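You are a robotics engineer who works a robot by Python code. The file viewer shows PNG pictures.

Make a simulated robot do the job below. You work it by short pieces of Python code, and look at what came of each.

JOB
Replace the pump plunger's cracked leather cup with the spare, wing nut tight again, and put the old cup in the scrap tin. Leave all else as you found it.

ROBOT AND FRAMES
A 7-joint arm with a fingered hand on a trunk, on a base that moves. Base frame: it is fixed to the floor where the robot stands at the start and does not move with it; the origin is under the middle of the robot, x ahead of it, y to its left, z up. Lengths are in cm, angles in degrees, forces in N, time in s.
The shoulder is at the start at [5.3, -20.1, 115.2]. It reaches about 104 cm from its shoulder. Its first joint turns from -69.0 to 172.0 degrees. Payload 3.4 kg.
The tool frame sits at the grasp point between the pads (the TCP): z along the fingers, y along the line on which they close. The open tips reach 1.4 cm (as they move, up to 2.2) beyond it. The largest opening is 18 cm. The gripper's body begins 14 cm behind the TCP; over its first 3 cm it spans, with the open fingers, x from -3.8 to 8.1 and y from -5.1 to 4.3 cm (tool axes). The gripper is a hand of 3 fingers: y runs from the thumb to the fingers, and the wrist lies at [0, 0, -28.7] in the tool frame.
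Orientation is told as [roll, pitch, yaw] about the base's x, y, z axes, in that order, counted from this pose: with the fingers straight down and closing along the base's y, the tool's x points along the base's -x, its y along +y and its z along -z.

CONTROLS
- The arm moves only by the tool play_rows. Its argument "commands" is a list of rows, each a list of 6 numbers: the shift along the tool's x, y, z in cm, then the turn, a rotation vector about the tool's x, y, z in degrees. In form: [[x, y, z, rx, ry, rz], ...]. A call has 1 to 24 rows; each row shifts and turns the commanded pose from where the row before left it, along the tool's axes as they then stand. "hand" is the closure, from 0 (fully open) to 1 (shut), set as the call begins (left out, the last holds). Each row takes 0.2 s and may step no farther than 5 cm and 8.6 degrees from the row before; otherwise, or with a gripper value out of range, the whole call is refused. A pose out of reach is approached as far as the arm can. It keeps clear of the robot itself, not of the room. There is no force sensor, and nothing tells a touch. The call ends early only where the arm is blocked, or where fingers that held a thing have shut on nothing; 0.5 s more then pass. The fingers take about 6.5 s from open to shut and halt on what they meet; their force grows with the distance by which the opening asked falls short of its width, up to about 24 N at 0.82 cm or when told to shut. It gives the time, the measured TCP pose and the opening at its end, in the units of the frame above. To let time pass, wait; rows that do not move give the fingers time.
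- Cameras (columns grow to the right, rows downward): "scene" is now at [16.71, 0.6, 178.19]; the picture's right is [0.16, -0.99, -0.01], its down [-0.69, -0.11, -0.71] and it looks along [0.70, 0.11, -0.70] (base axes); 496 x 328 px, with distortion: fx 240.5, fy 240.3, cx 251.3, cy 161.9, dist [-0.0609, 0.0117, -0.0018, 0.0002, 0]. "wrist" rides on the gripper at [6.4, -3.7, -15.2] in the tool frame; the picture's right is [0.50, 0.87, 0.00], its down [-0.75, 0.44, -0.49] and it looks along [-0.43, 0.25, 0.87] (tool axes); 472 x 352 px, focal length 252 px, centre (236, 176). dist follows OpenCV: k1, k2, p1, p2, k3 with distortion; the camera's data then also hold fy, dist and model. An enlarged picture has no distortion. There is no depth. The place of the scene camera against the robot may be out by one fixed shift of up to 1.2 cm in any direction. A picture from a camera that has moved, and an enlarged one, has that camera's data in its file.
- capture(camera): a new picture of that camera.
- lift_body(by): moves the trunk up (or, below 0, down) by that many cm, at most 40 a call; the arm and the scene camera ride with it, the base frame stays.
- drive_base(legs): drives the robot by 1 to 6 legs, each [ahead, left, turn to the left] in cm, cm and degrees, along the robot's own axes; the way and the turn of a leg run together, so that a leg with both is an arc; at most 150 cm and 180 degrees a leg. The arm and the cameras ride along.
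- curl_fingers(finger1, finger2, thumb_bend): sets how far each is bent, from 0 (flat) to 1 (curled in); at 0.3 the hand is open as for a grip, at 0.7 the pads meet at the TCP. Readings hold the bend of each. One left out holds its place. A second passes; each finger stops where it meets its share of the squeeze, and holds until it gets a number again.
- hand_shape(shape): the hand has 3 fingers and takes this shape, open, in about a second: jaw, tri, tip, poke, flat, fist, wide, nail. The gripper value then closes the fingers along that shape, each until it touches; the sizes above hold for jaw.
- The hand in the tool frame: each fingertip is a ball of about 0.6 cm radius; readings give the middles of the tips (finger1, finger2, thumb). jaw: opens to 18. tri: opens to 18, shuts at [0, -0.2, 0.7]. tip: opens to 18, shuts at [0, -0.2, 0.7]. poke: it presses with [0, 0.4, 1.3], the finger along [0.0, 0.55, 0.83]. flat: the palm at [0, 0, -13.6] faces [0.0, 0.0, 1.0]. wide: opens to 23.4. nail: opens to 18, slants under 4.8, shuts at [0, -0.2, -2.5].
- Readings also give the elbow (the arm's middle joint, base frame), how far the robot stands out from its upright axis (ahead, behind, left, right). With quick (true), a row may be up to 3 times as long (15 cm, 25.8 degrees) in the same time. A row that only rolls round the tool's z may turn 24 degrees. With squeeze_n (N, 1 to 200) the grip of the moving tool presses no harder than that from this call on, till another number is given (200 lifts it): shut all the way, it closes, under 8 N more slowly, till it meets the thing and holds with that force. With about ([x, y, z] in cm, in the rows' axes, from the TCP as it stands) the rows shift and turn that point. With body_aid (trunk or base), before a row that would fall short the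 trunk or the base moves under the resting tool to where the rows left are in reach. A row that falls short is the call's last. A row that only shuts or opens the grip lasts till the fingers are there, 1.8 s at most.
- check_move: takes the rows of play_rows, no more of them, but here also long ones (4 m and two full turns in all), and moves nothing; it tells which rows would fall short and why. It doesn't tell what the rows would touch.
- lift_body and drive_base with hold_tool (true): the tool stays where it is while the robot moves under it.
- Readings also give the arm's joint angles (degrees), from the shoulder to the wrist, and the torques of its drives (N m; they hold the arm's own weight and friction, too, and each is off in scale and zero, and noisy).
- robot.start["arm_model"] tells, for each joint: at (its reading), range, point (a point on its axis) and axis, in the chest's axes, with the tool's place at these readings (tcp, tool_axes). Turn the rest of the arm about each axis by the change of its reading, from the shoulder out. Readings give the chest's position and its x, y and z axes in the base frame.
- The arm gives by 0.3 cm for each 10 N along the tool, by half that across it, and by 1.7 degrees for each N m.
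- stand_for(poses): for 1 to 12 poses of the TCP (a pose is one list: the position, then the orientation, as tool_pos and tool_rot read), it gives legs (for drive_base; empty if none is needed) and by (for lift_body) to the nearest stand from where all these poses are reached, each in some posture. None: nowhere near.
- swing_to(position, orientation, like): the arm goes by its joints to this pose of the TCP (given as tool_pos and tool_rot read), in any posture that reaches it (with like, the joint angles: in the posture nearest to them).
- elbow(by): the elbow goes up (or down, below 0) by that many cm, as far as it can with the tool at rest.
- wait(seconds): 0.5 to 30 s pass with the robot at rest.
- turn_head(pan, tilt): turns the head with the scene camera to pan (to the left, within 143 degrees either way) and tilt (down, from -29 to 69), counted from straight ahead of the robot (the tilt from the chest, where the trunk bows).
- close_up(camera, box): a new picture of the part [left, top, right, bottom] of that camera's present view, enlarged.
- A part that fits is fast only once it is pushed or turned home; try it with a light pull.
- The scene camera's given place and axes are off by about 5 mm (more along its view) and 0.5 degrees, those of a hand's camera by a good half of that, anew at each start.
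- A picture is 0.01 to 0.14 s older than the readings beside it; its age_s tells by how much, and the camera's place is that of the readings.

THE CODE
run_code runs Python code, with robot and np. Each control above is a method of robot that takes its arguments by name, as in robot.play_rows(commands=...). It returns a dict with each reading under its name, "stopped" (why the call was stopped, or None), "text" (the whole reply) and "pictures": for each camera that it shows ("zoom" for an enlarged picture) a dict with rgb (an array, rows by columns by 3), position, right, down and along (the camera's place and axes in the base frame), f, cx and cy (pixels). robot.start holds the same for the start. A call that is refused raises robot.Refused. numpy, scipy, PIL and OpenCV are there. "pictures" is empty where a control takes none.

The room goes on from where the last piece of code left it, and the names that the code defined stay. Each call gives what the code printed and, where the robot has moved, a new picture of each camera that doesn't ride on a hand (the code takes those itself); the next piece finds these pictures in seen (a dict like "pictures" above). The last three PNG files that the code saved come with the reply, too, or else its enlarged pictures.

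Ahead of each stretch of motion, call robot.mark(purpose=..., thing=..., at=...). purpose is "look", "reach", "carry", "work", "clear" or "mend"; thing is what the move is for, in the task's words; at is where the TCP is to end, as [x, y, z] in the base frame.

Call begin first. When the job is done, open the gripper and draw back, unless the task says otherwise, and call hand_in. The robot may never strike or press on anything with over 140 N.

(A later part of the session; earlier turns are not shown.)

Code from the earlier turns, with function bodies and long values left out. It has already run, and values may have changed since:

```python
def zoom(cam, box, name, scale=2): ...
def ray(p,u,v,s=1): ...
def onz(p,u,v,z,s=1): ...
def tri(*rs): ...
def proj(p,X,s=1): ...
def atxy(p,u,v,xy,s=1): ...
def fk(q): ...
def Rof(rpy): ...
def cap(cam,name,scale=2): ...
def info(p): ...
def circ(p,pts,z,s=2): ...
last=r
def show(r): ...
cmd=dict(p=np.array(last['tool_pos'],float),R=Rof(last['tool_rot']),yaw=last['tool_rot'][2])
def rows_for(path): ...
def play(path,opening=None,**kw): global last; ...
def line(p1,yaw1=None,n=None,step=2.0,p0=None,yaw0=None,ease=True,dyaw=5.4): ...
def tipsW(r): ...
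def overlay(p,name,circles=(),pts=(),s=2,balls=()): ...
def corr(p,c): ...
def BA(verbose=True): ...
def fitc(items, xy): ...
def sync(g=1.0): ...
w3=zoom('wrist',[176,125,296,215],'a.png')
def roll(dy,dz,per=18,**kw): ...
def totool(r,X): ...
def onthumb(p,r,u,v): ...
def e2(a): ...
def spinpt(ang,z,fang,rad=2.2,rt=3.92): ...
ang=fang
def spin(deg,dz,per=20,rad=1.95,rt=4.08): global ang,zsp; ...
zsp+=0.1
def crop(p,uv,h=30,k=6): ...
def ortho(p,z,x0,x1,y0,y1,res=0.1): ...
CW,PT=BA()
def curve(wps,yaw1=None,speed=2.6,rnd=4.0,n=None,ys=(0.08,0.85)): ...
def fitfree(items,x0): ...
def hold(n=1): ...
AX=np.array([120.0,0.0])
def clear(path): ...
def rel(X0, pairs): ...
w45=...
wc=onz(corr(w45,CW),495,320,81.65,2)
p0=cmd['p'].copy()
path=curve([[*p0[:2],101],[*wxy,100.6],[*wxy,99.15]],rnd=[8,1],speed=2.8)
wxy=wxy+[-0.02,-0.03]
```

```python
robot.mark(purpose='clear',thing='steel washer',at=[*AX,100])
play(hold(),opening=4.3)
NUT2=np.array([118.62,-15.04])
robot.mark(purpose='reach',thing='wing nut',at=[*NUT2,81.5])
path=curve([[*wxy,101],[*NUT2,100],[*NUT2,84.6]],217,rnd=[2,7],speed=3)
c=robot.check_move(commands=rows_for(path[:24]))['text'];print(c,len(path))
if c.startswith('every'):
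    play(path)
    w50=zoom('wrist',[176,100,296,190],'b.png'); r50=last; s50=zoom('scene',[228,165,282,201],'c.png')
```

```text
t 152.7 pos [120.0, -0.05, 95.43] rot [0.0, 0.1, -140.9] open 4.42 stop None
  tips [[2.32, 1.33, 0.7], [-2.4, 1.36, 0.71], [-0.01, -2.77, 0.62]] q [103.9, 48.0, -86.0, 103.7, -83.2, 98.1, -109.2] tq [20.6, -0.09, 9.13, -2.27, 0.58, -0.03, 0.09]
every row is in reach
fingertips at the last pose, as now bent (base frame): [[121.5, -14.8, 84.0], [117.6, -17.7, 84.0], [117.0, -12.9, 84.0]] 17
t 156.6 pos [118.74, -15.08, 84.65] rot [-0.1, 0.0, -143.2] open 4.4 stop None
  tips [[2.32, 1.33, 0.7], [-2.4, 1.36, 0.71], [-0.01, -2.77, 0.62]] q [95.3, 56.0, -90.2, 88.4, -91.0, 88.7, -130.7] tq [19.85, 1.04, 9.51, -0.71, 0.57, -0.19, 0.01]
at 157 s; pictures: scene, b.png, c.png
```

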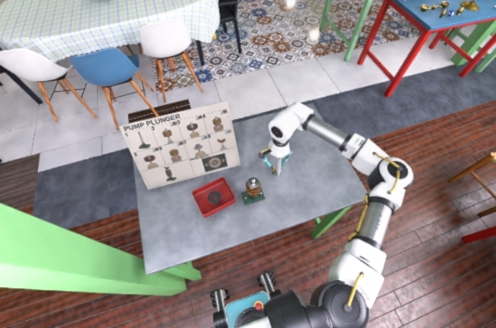

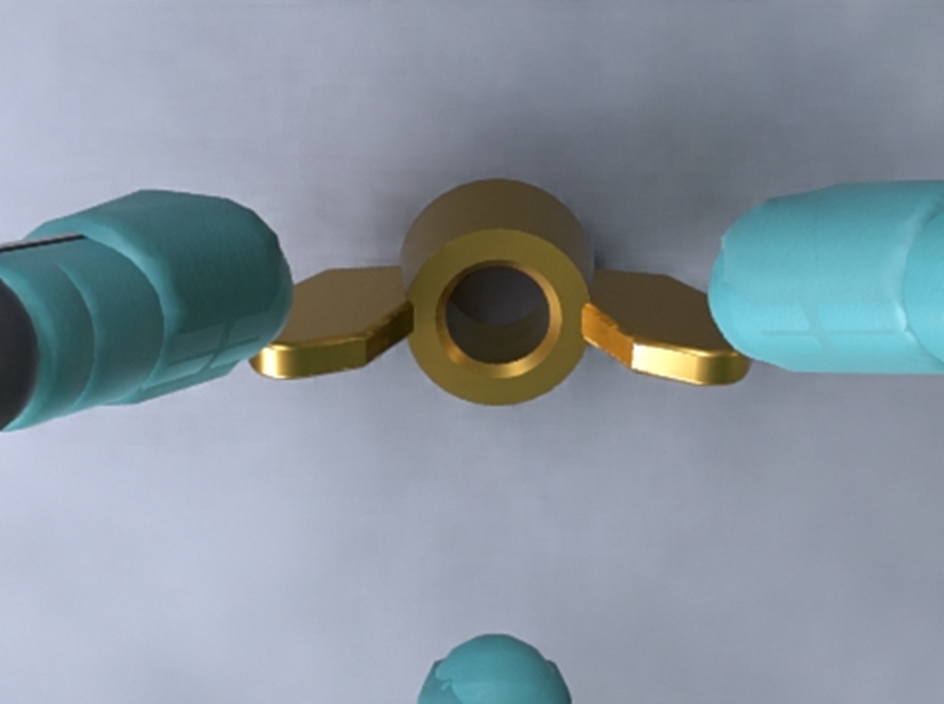

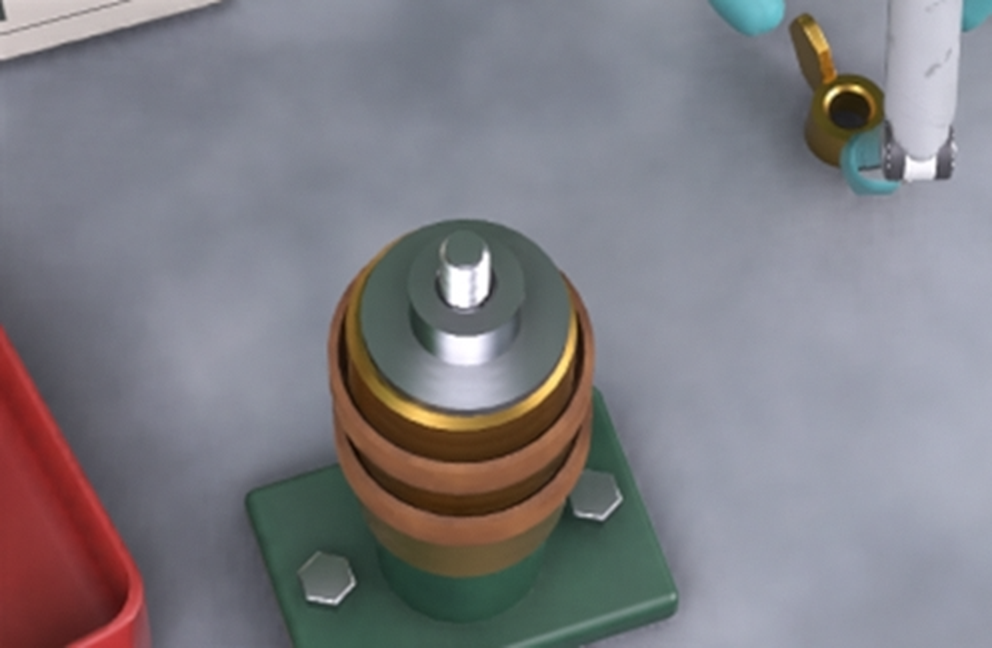

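```python
nc=onz(corr(w50,CW),498,317,81.45,2); print(nc)
d=nc[:2]-np.array(last['tool_pos'][:2])
play(line([*(cmd['p'][:2]+d),81.47],n=6),opening=3.9)
play(hold(),opening=0,squeeze_n=10)
w51=zoom('wrist',[176,120,296,210],'a.png'); r51=last
```

```text
[118.76  -14.935  81.45 ]
t 158.1 pos [118.73, -15.02, 81.61] rot [-0.1, 0.0, -143.2] open 3.84 stop None
  tips [[2.34, 1.32, 0.72], [-2.22, 1.22, 0.72], [-0.06, -2.6, 0.66]] q [92.5, 55.6, -90.8, 88.0, -92.4, 85.8, -130.7] tq [19.5, 0.34, 9.69, 0.12, 0.64, -0.19, 0.02]
t 160.0 pos [118.73, -15.03, 81.63] rot [0.0, 0.0, -143.2] open 1.21 stop None
  tips [[1.31, 0.7, 0.8], [-1.19, 0.65, 0.78], [-0.01, -1.15, 0.72]] q [92.5, 55.6, -90.8, 88.0, -92.5, 85.8, -130.7] tq [20.09, 1.42, 8.76, -0.04, 0.61, -0.18, 0.08]
at 160 s; pictures: scene, a.png
```

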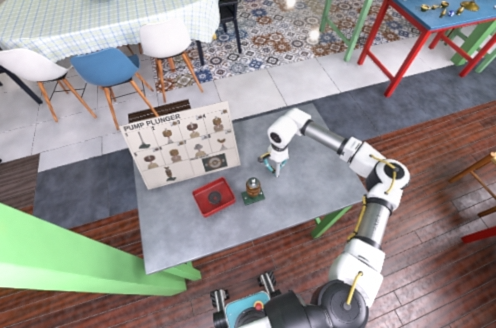

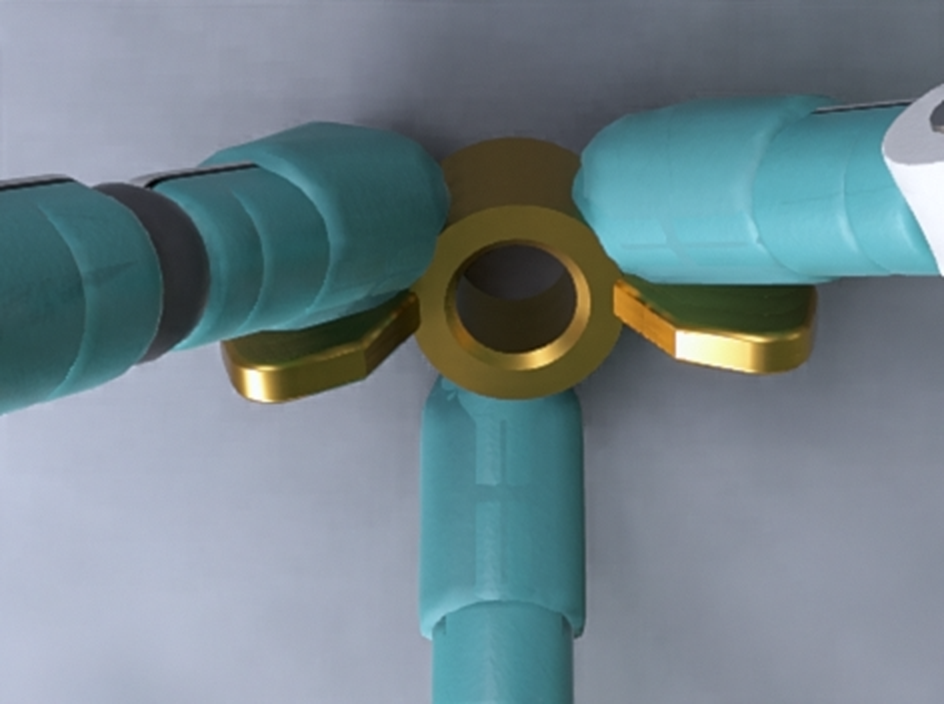

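```python
robot.mark(purpose='carry',thing='wing nut',at=[*AX,97.5])
nxy=np.array([119.8,0.02]); p0=cmd['p'].copy()
path=curve([[*p0[:2],100.8],[*nxy,100.4],[*nxy,98.8]],268,rnd=[6,1],speed=2.6,ys=(0.25,0.95))
c=robot.check_move(commands=rows_for(path[:24]))['text'];print(c,len(path),min(clear(path)))
if c.startswith('every'):
    play(path)
    w52=zoom('wrist',[176,110,296,200],'a.png'); r52=last
    s52=zoom('scene',[228,160,282,196],'c.png')
```

```text
every row is in reach
fingertips at the last pose, as now bent (base frame): [[120.7, 1.2, 98.0], [120.6, -1.3, 98.0], [118.7, 0.0, 98.1]] 20 2.4
t 164.5 pos [120.01, -0.09, 98.85] rot [-0.1, -0.2, -92.2] open 1.26 stop None
  tips [[1.17, 0.7, 0.72], [-1.19, 0.65, 0.78], [-0.01, -1.15, 0.72]] q [105.3, 47.1, -82.9, 102.3, -81.5, 102.2, -157.8] tq [20.18, -1.3, 8.69, -1.94, 0.57, -0.11, -0.07]
at 165 s; pictures: scene, a.png, c.png
```

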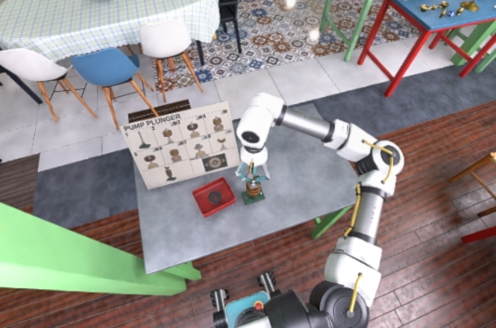

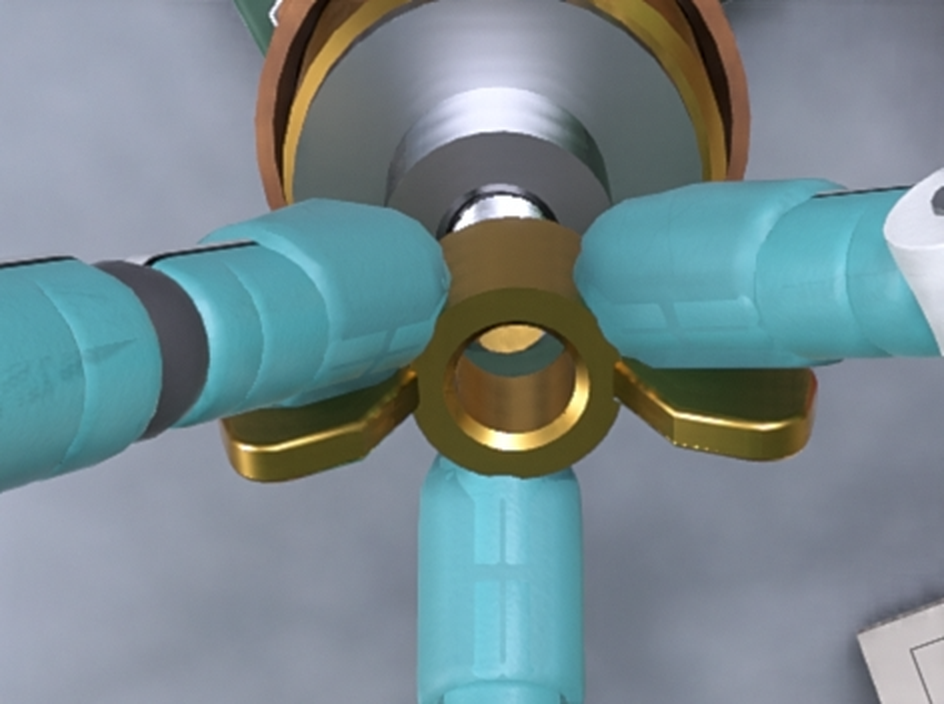

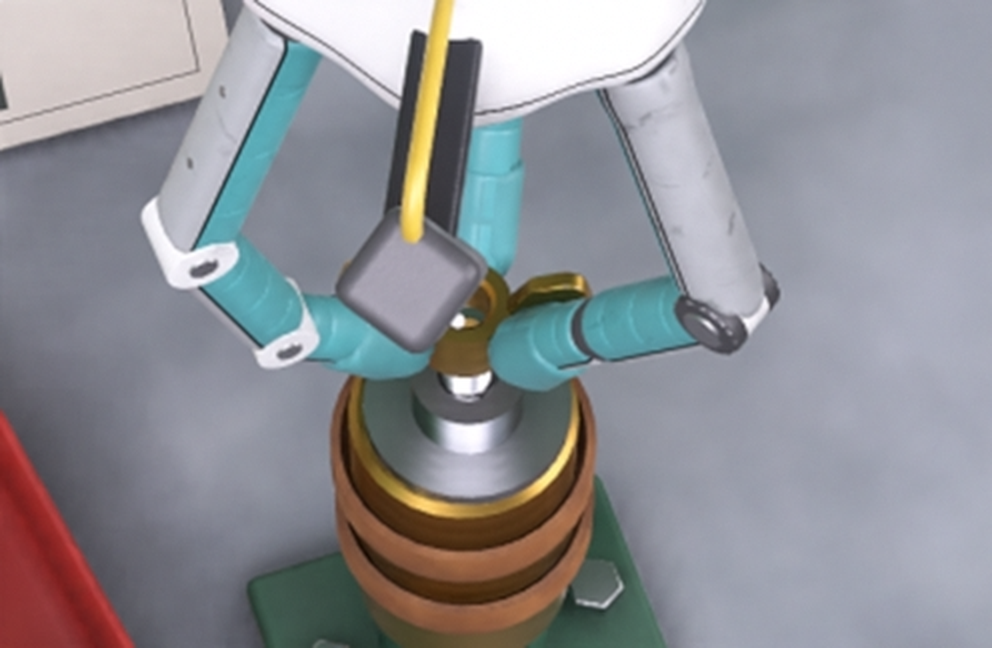

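```python
nxy=nxy+[-0.02,-0.05]
play(line([*nxy,97.28],n=6,ease=False))
w53=zoom('wrist',[176,120,296,210],'a.png'); r53=last
```

```text
t 166.4 pos [119.83, -0.09, 97.42] rot [0.0, -0.2, -92.2] open 1.26 stop None
  tips [[1.29, 0.71, 0.6], [-1.14, 0.61, 0.78], [-0.01, -1.15, 0.72]] q [104.1, 47.6, -83.2, 103.0, -82.5, 101.1, -157.9] tq [19.2, 0.69, 7.89, -1.98, -0.14, 0.03, -0.08]
at 166 s; pictures: scene, a.png
```

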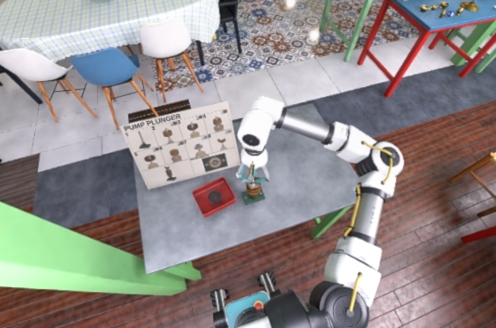

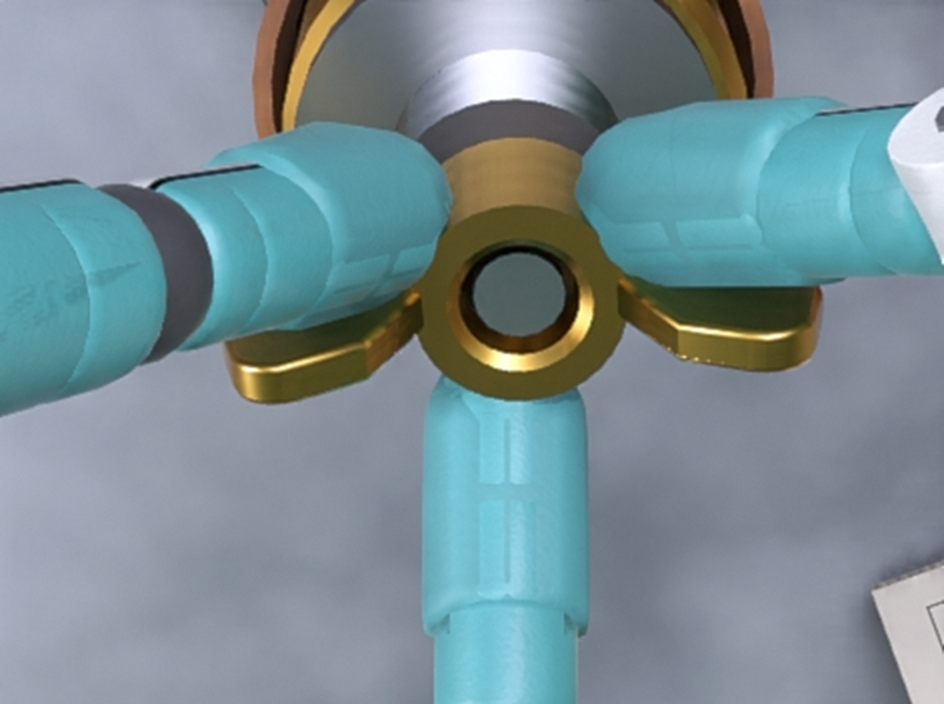

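```python
robot.mark(purpose='work',thing='wing nut',at=[*AX,96.7])
RC=nxy+0.11*e2(28); y0=cmd['yaw']; z0=cmd['p'][2]; n=24
path=[]
for i in range(1,n+1):
    y=y0-318*i/n; path.append((np.r_[RC-0.11*e2(y+120),z0-0.08*min(1,i/4)-0.13*i/n],y))
c=robot.check_move(commands=rows_for(path))['text'];print(c)
try:
    play(path)
except robot.Refused as e: print(e)
w54=zoom('wrist',[176,120,296,210],'a.png'); r54=last
s54=zoom('scene',[228,165,282,201],'c.png')
```

```text
every row is in reach
fingertips at the last pose, as now bent (base frame): [[119.7, 1.3, 96.3], [121.2, -0.6, 96.2], [119.0, -0.9, 96.3]]
t 171.9 pos [120.02, -0.08, 97.38] rot [0.0, -0.4, -49.7] open 1.37 stop None
  tips [[1.21, 0.69, 0.63], [-1.06, 0.67, 0.62], [-0.01, -1.15, 0.72]] q [115.9, 47.8, -98.8, 103.3, -76.7, 92.5, 158.1] tq [17.66, -3.11, 6.99, -2.48, 0.07, -0.66, -0.08]
at 172 s; pictures: scene, a.png, c.png
```

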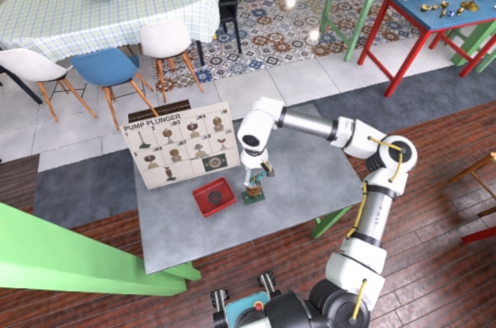

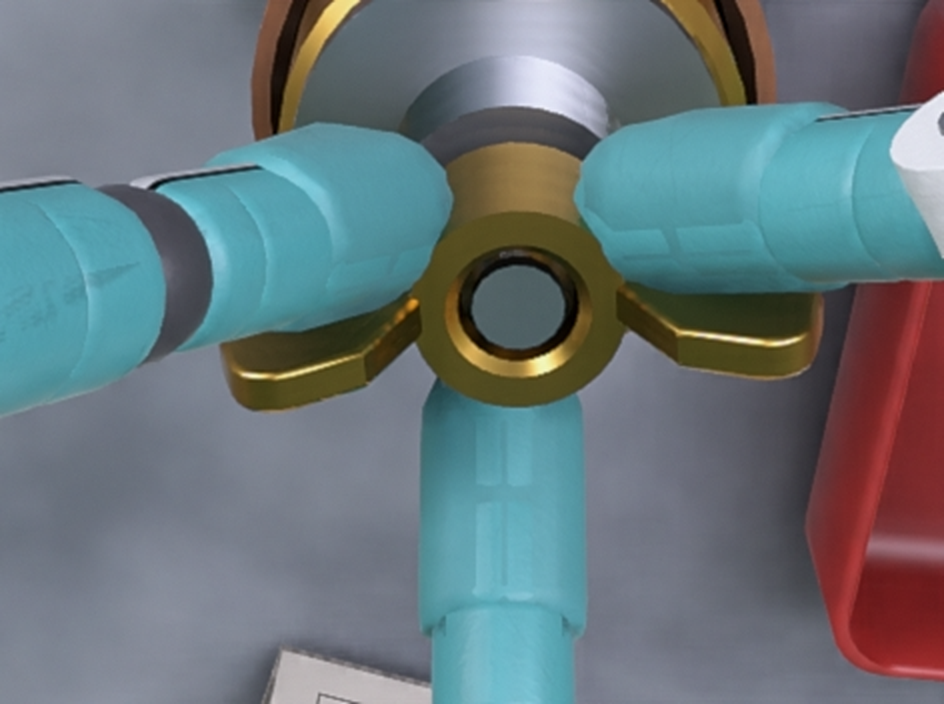

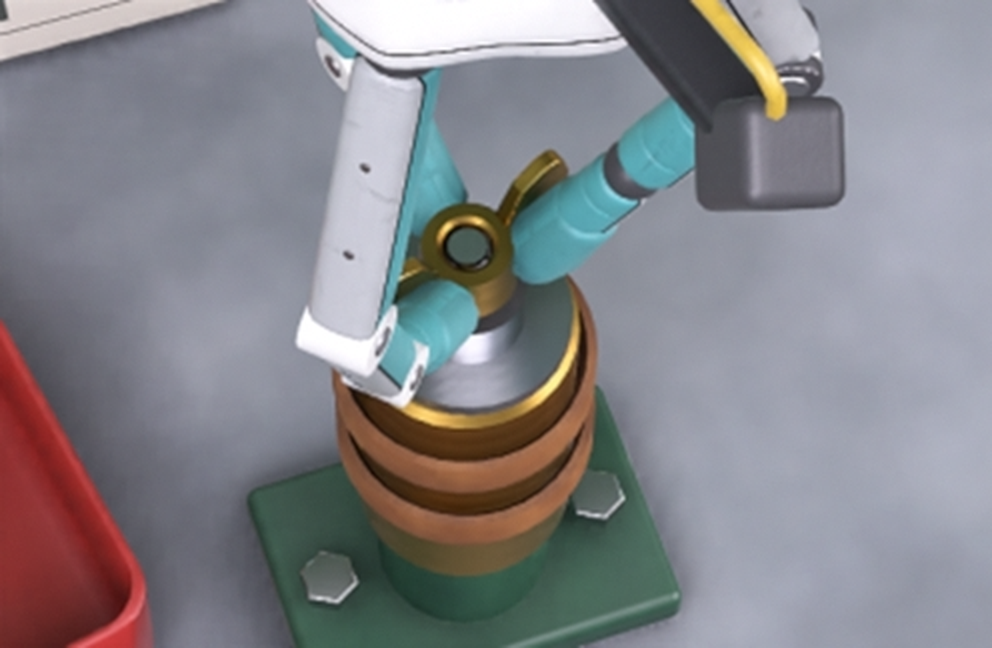

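```python
def sp2(ang,z,yaw,rad=1.95,rt=4.02): return np.r_[RC+rad*e2(ang)-rt*e2(150+yaw),z]
def spin2(deg,dz,dyaw,per=20):
    global ang,zsp
    n=int(np.ceil(abs(deg)/per)); y0=cmd['yaw']
    path=[(sp2(ang+deg*i/n,zsp+dz*i/n,y0+dyaw*i/n),y0+dyaw*i/n) for i in range(1,n+1)]
    ang+=deg;zsp+=dz
    return play(path)
ang=150+cmd['yaw']; zsp=97.85
play(hold(4)+line(sp2(ang,zsp,cmd['yaw']),n=6,ease=False),opening=6.5)
spin2(-360,-0.15,100)
w55=zoom('wrist',[180,110,320,215],'a.png'); r55=last
s55=zoom('scene',[228,165,282,201],'c.png')
```

```text
t 175.6 pos [120.44, -2.11, 97.84] rot [0.1, -0.3, -49.9] open 6.49 stop None
  tips [[3.41, 1.94, 0.67], [-3.3, 2.09, 0.77], [0.01, -3.93, 0.64]] q [116.0, 48.3, -98.6, 100.5, -76.8, 93.5, 155.1] tq [20.59, -1.93, 9.17, -3.07, 0.53, 0.0, -0.06]
t 179.8 pos [123.38, 3.31, 97.75] rot [-0.1, 0.2, 50.3] open 6.53 stop None
  tips [[3.32, 2.37, 0.78], [-3.3, 2.09, 0.77], [0.01, -3.93, 0.64]] q [110.7, 40.8, -92.5, 100.0, -78.5, 95.1, 62.8] tq [21.64, -1.8, 10.01, -2.2, 0.63, -0.81, -0.01]
at 180 s; pictures: scene, a.png, c.png
```

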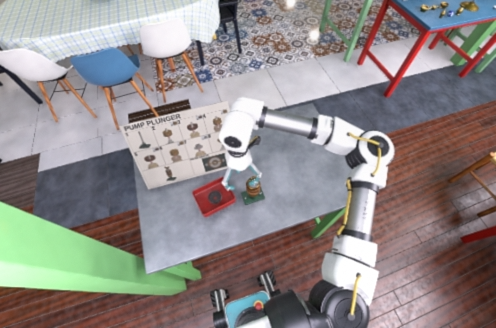

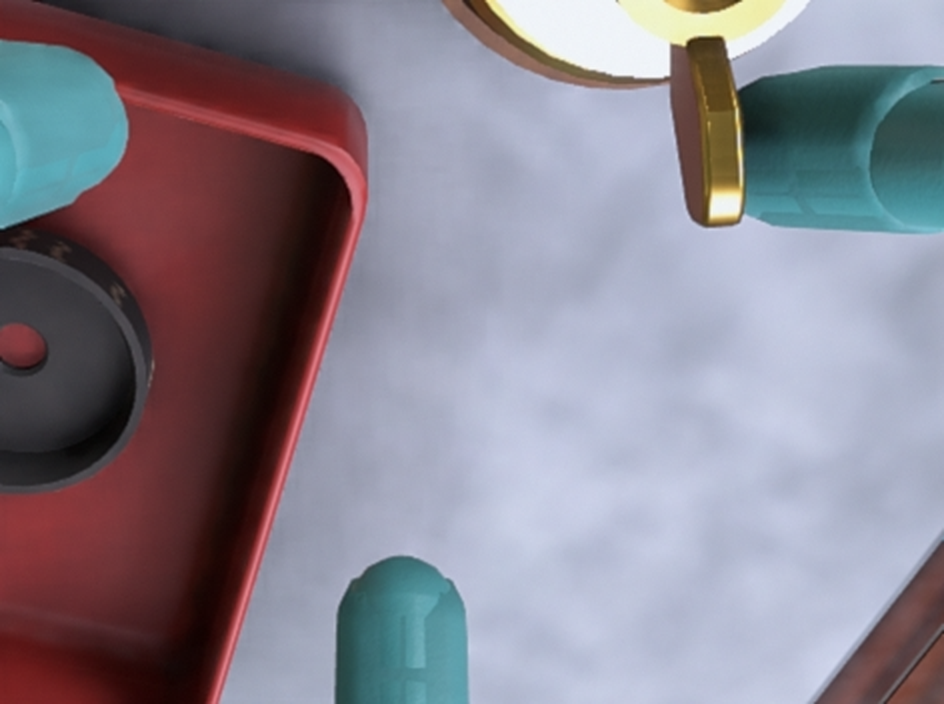

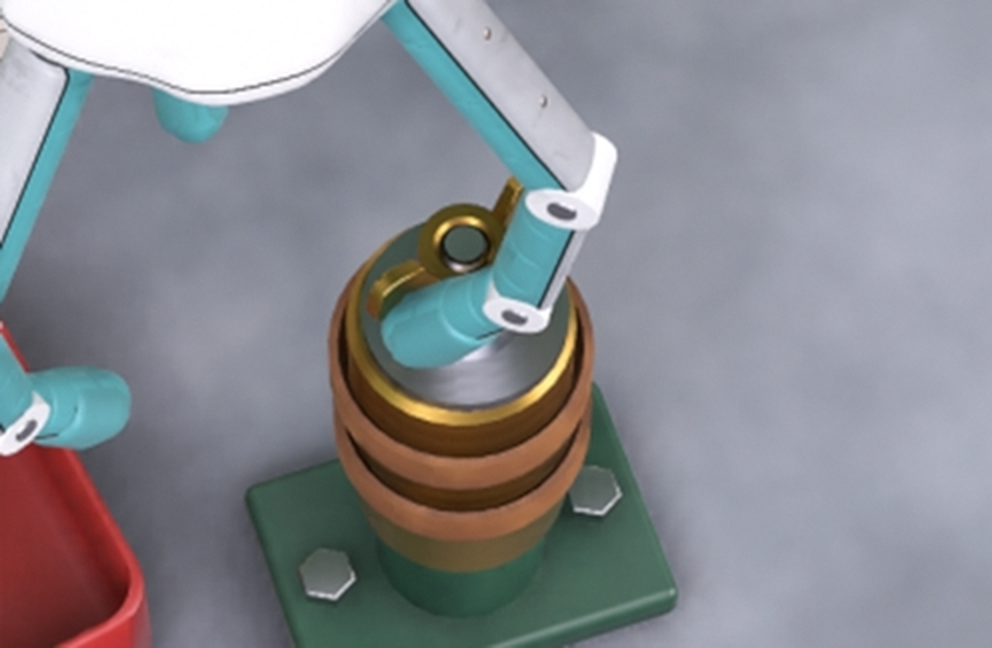

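```python
def zoomat(cam,X,w,name):
    p=robot.capture(camera=cam)['pictures'][cam]; u,v=proj(corr(p,CW) if cam=='wrist' else p,np.array(X))[0]
    h=w*0.75 if cam=='wrist' else w*0.66
    return zoom(cam,[int(u-w/2),int(max(0,v-h/2)),int(u+w/2),int(max(0,v-h/2)+h)],name)
w55b=zoomat('wrist',[*AX,96.8],110,'a.png')
```

```text
at 180 s; pictures: a.png
```

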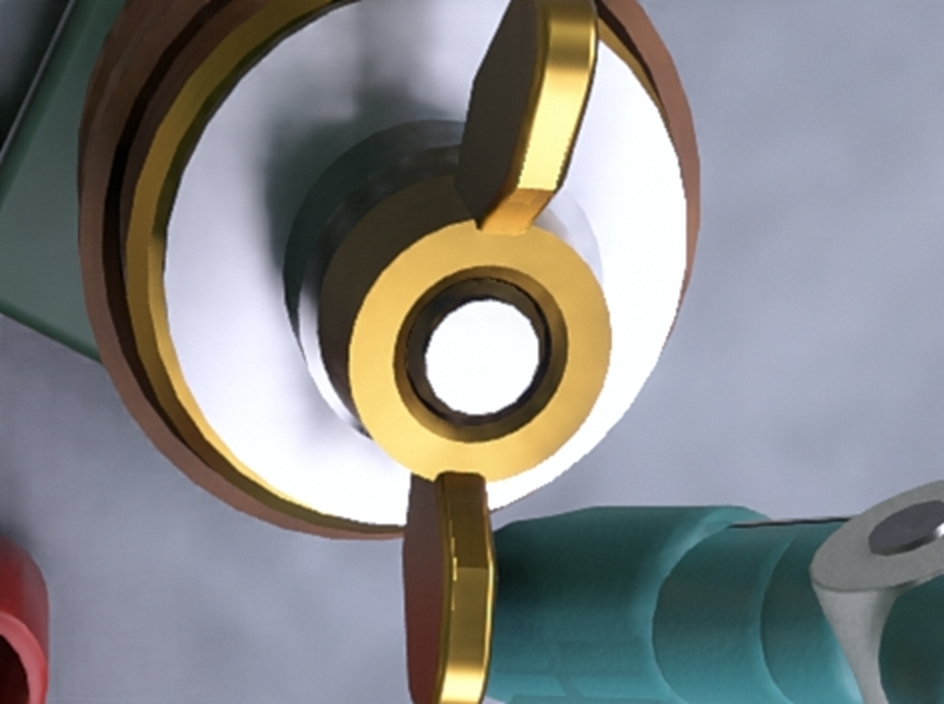

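```python
spin2(-590,-0.25,100)
w56=zoomat('wrist',[*AX,96.8],120,'a.png'); r56=last
play(line([*RC,96.75],n=6))
w57=zoom('wrist',[171,112,301,210],'b.png'); r57=last
s57=zoom('scene',[228,165,282,201],'c.png')
```

```text
t 187.9 pos [116.64, 2.0, 97.31] rot [-0.1, 0.0, 149.5] open 6.18 stop None
  tips [[2.29, 2.21, 0.57], [-3.3, 2.09, 0.77], [0.01, -3.93, 0.64]] q [107.0, 50.9, -86.5, 110.1, -79.8, 98.8, -35.6] tq [19.55, -1.63, 9.46, -1.94, 0.61, -0.7, -0.04]
t 189.7 pos [120.01, -0.13, 96.64] rot [-0.2, 0.0, 149.9] open 6.48 stop None
  tips [[3.38, 1.94, 0.85], [-3.3, 2.09, 0.77], [0.01, -3.93, 0.64]] q [105.7, 48.0, -86.8, 103.2, -81.7, 98.4, -40.3] tq [20.2, -1.1, 10.14, -1.67, 0.52, -0.21, -0.04]
at 190 s; pictures: scene, a.png, b.png, c.png
```

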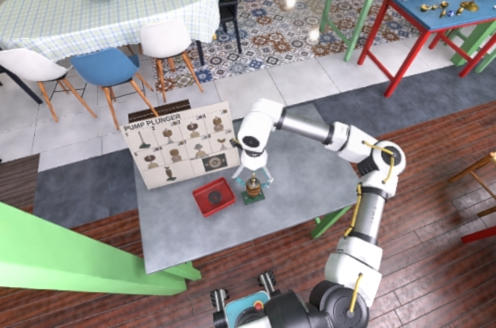

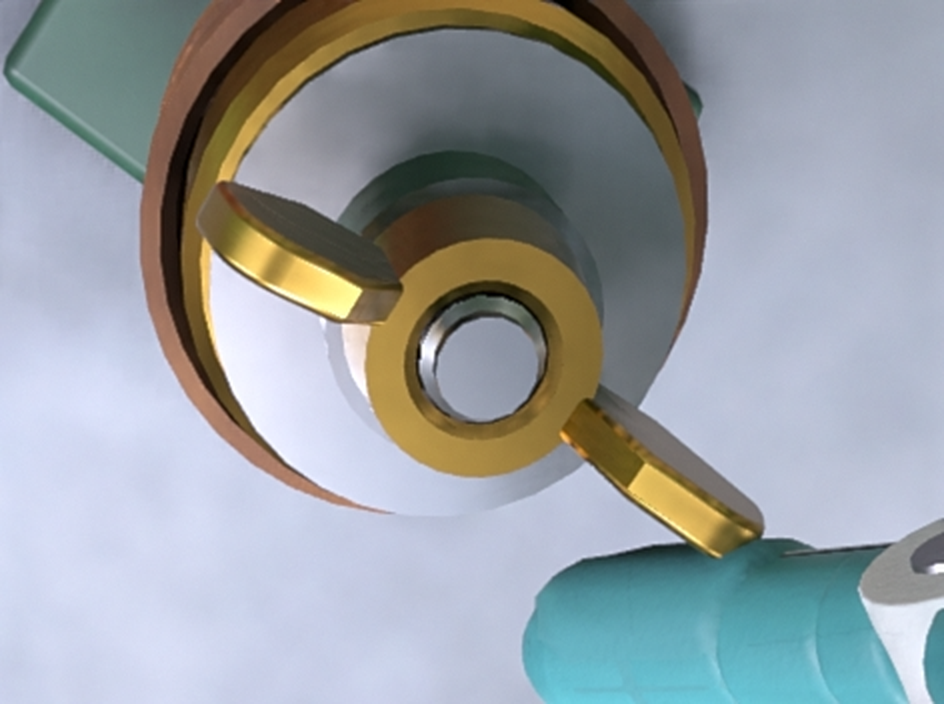

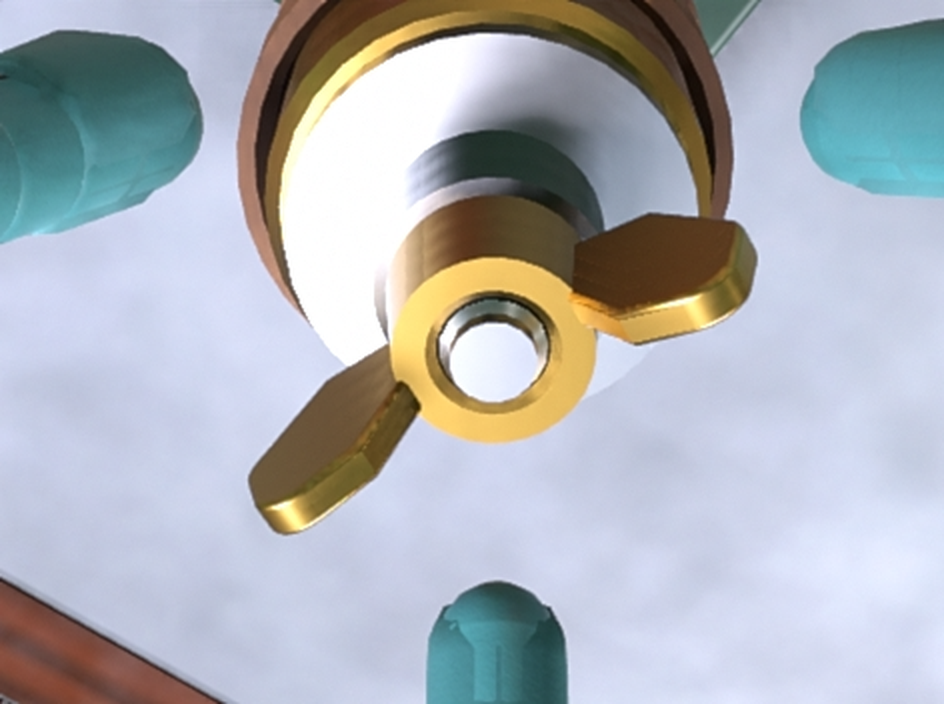

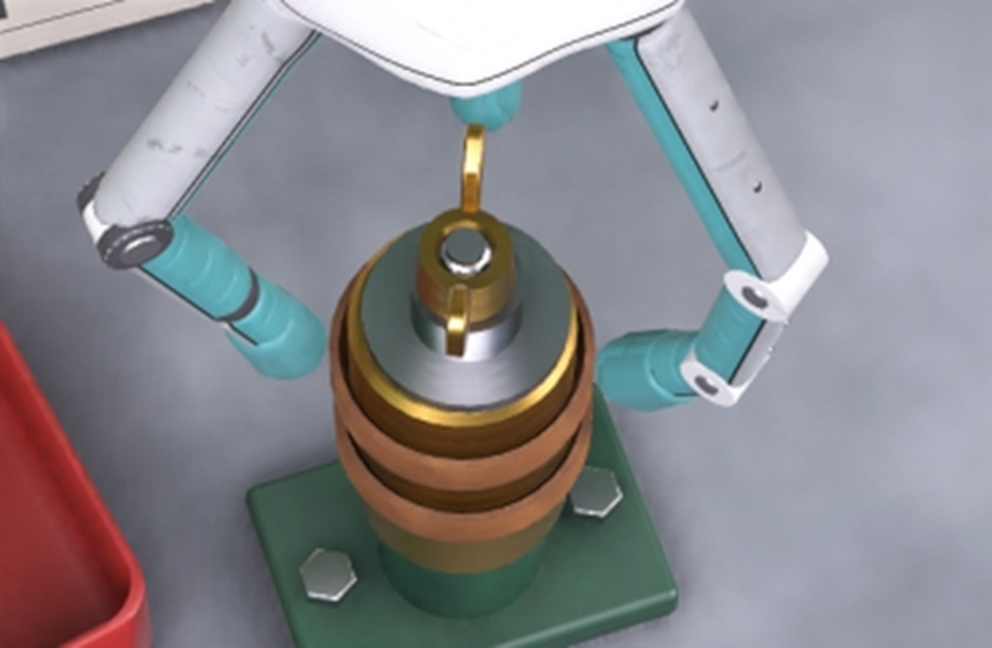

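```python
def wingang(p,a,b,z=97.7):
    A=onz(corr(p,CW),*a,z,2);B=onz(corr(p,CW),*b,z,2); return np.degrees(np.arctan2(*(B-A)[1::-1]))%180
wa=wingang(w57,(285,521),(742,268)); print(wa, wingang(w3,(218,328),(780,331)))
print(onz(corr(w57,CW),495,362,96.86,2))
yg=wa+120
robot.mark(purpose='reach',thing='wing nut',at=[*AX,96.7])
play(line([RC[0]-0.05,RC[1]+0.08,96.8],yg,n=11,ease=False))
play(hold(2),opening=0,squeeze_n=24)
w58=zoom('wrist',[171,112,301,210],'a.png'); r58=last
```

```text
122.16777717206506 53.99716025340627
[119.983  -0.16   96.86 ]
t 192.4 pos [120.0, -0.02, 96.7] rot [0.2, 0.0, -118.2] open 6.48 stop None
  tips [[3.38, 1.94, 0.85], [-3.3, 2.09, 0.77], [0.01, -3.93, 0.64]] q [104.5, 47.8, -84.8, 103.5, -82.5, 99.4, -131.8] tq [20.95, -1.89, 8.51, -1.13, 0.71, -0.09, 0.08]
t 195.0 pos [119.96, 0.03, 96.66] rot [0.2, 0.0, -118.2] open 1.62 stop None
  tips [[1.22, 0.5, 0.73], [-1.11, 0.7, 0.73], [0.03, -1.14, 0.61]] q [104.5, 47.9, -84.9, 103.6, -82.5, 99.4, -131.6] tq [20.86, 0.16, 9.93, -2.37, 0.17, -0.27, 0.05]
at 195 s; pictures: scene, a.png
```

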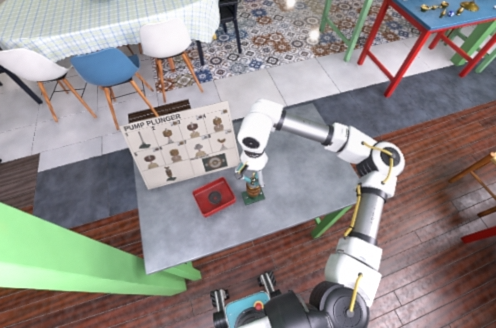

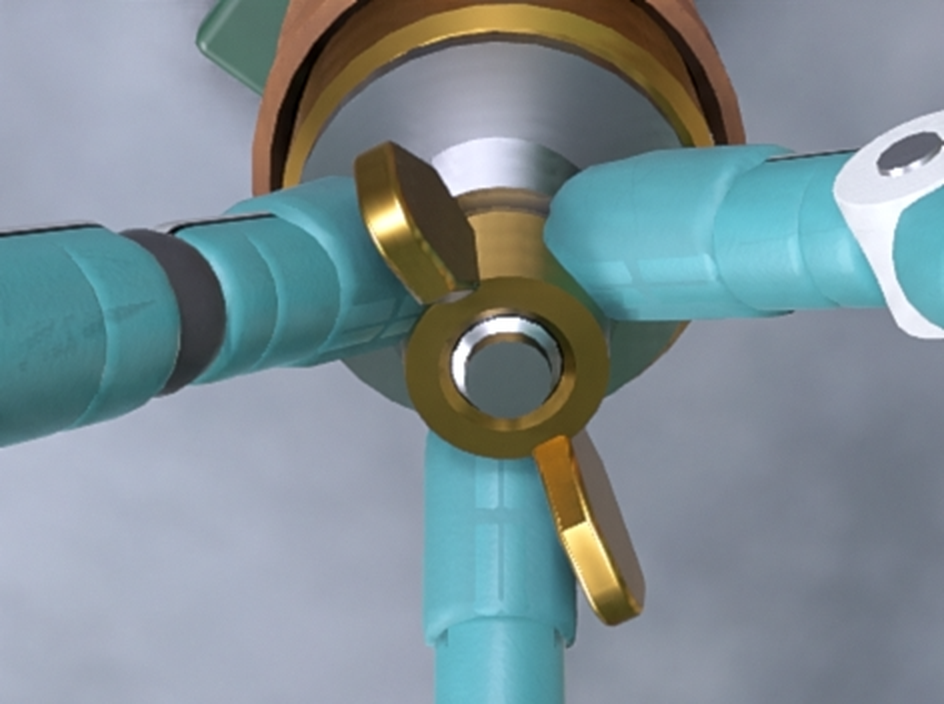

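```python
robot.mark(purpose='work',thing='wing nut',at=[*AX,96.6])
roll(-170,-0.12,per=15)
w59=zoom('wrist',[171,112,301,210],'a.png'); r59=last
if abs(last['joint torques'][6])<0.22:
    roll(-55,-0.03,per=11)
    w60=zoom('wrist',[171,112,301,210],'b.png'); r60=last
```

```text
t 198.1 pos [119.8, -0.35, 96.6] rot [0.0, 0.3, 71.9] open 1.69 stop None
  tips [[0.7, 0.77, 0.59], [-1.52, 0.25, 0.67], [0.03, -1.14, 0.61]] q [109.1, 48.0, -91.0, 103.3, -80.4, 96.4, 37.5] tq [18.18, -2.83, 8.07, 0.18, 2.04, -0.16, 0.0]
t 199.7 pos [119.88, -0.07, 96.57] rot [0.0, 0.1, 17.1] open 1.7 stop None
  tips [[1.11, 0.48, 0.63], [-1.28, 0.65, 0.77], [0.03, -1.14, 0.61]] q [111.3, 47.8, -94.0, 103.3, -79.0, 94.8, 92.0] tq [17.83, -3.81, 7.56, -1.29, 1.18, -0.37, 0.15]
at 200 s; pictures: scene, a.png, b.png
```

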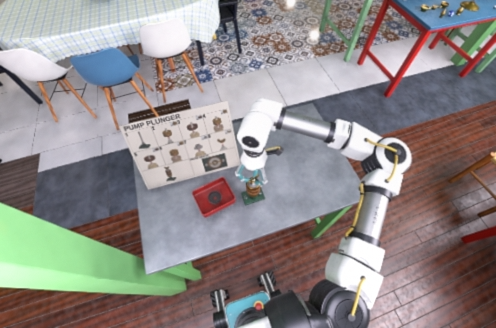

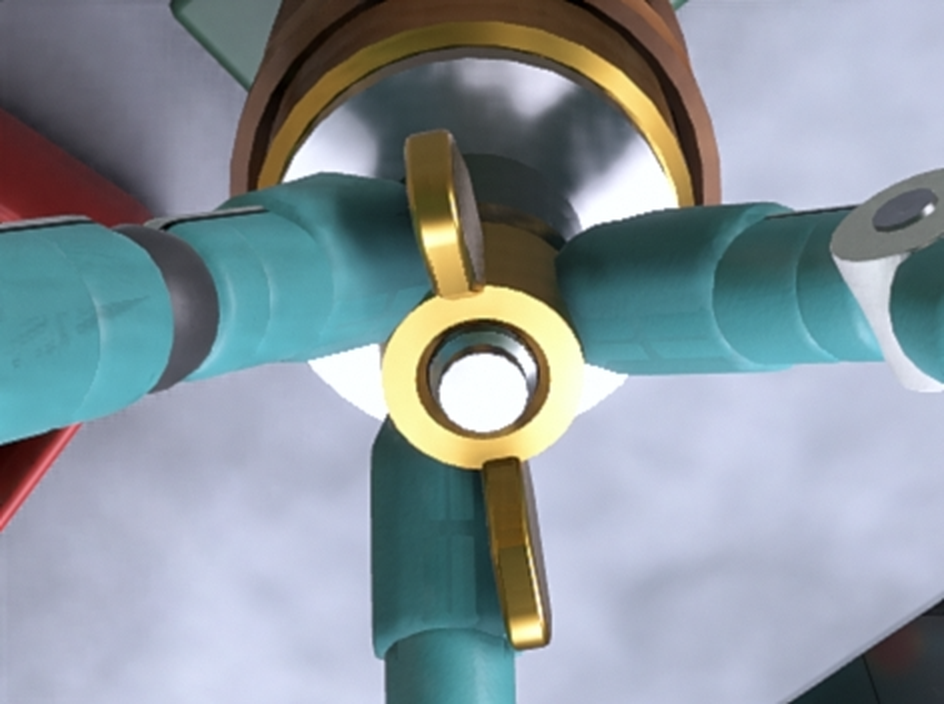

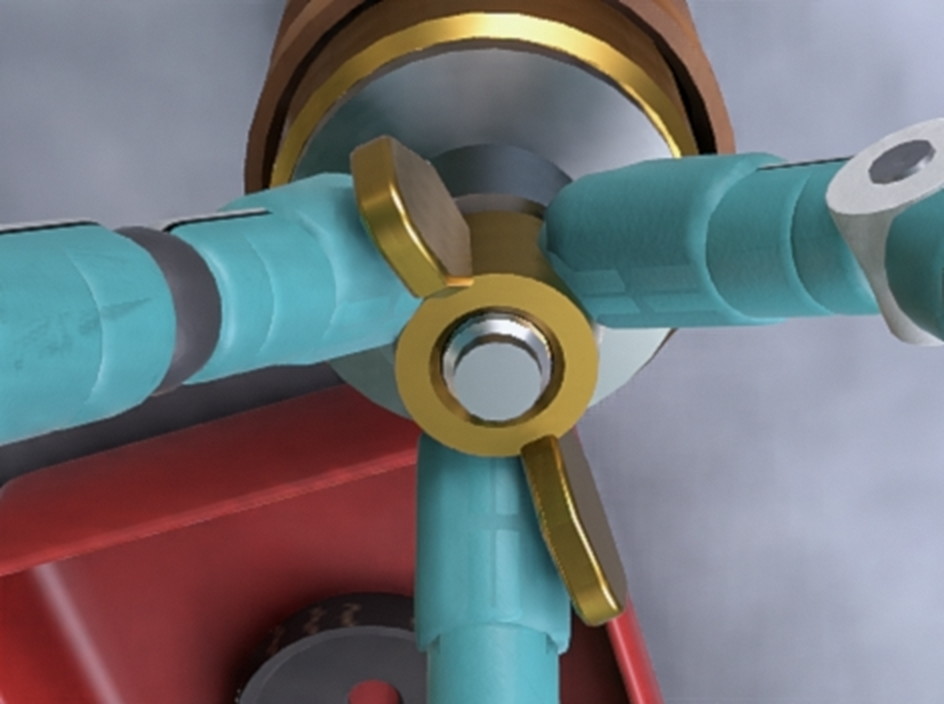

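```python
roll(-45,-0.02,per=7.5)
w61=zoom('wrist',[171,112,301,210],'a.png'); r61=last
s61=zoom('scene',[228,165,282,201],'c.png')
```

```text
t 201.6 pos [119.9, -0.01, 96.61] rot [0.0, -0.3, -28.3] open 1.72 stop None
  tips [[1.01, 0.53, 0.73], [-1.2, 0.61, 0.67], [0.03, -1.14, 0.61]] q [113.1, 48.0, -96.6, 103.8, -78.3, 93.0, 137.2] tq [19.25, -2.98, 7.42, -1.95, 0.7, 0.12, 0.1]
at 202 s; pictures: scene, a.png, c.png
```

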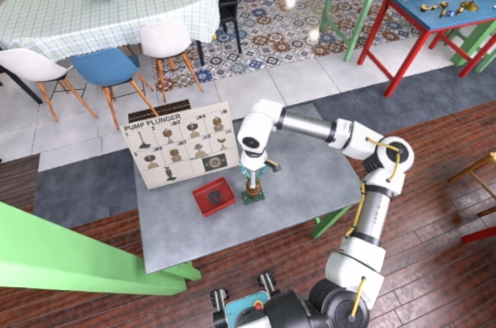

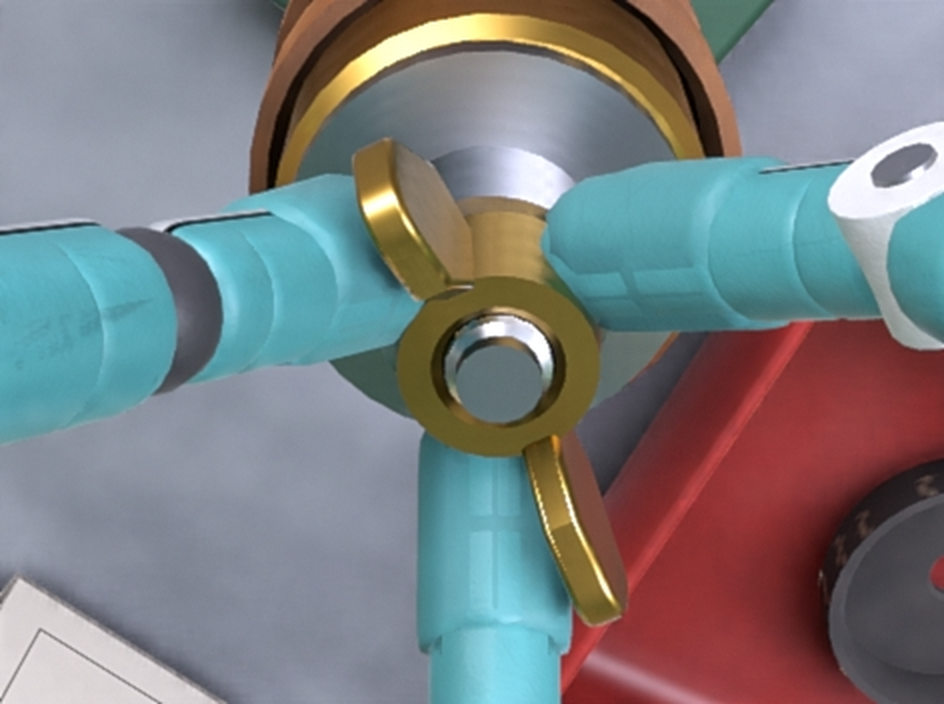

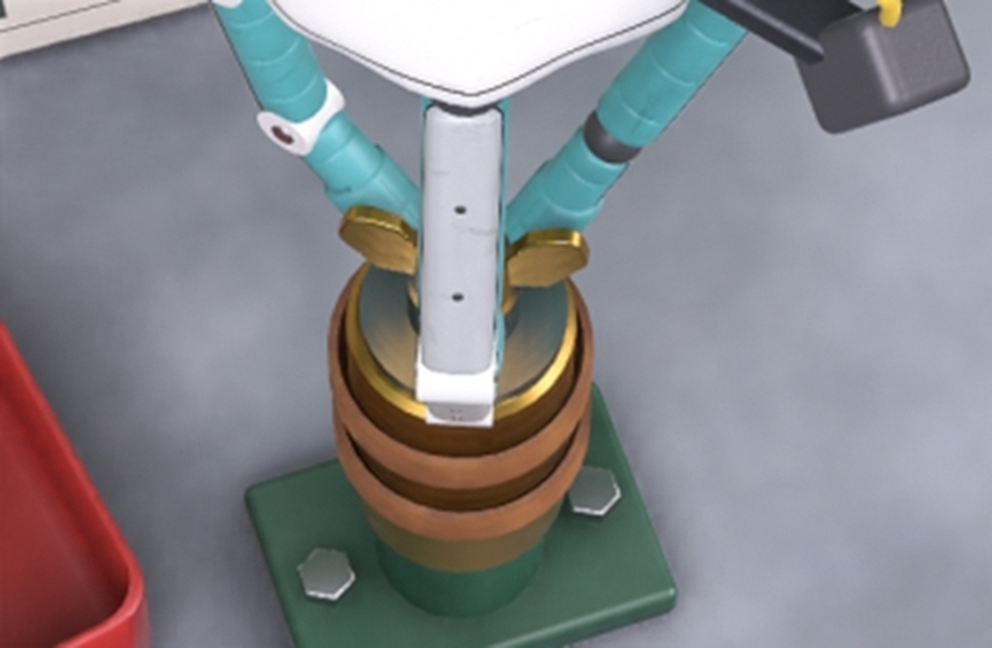

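```python
wa=wingang(w61,(378,175),(600,612)); print(wa)
robot.mark(purpose='reach',thing='wing nut',at=[*AX,96.6])
play(hold(),opening=6.2)
if last['opening']>5.8:
    play(line([RC[0],RC[1]+0.05,96.68],wa+180,n=12,ease=False))
    w62=zoom('wrist',[171,112,301,210],'a.png'); r62=last
    play(hold(),opening=0,squeeze_n=24)
    w63=zoom('wrist',[171,112,301,210],'b.png'); r63=last
```

```text
26.377228063369103
t 203.0 pos [119.7, 0.1, 96.45] rot [-0.3, -0.1, -28.2] open 6.15 stop None
  tips [[3.23, 1.75, 0.74], [-3.26, 1.91, 0.72], [-0.05, -3.7, 0.68]] q [113.0, 47.8, -96.7, 103.7, -78.4, 93.1, 137.2] tq [19.79, -2.5, 8.52, -2.65, 0.69, -0.06, -0.02]
t 206.1 pos [119.72, 0.05, 96.43] rot [0.2, 0.0, -153.7] open 6.15 stop None
  tips [[3.23, 1.75, 0.74], [-3.17, 1.86, 0.62], [0.0, -3.72, 0.81]] q [104.1, 47.9, -84.9, 103.5, -82.7, 99.4, -96.2] tq [20.01, -1.43, 9.19, -1.94, 0.58, 0.02, -0.06]
t 208.5 pos [119.73, 0.14, 96.49] rot [0.2, 0.1, -153.7] open 1.78 stop None
  tips [[1.16, 0.66, 0.68], [-0.91, 0.61, 0.5], [0.01, -1.17, 0.59]] q [104.2, 47.8, -84.8, 103.6, -82.7, 99.4, -96.1] tq [20.11, -0.4, 8.21, -2.03, 0.22, -0.36, -0.03]
at 209 s; pictures: scene, a.png, b.png
```

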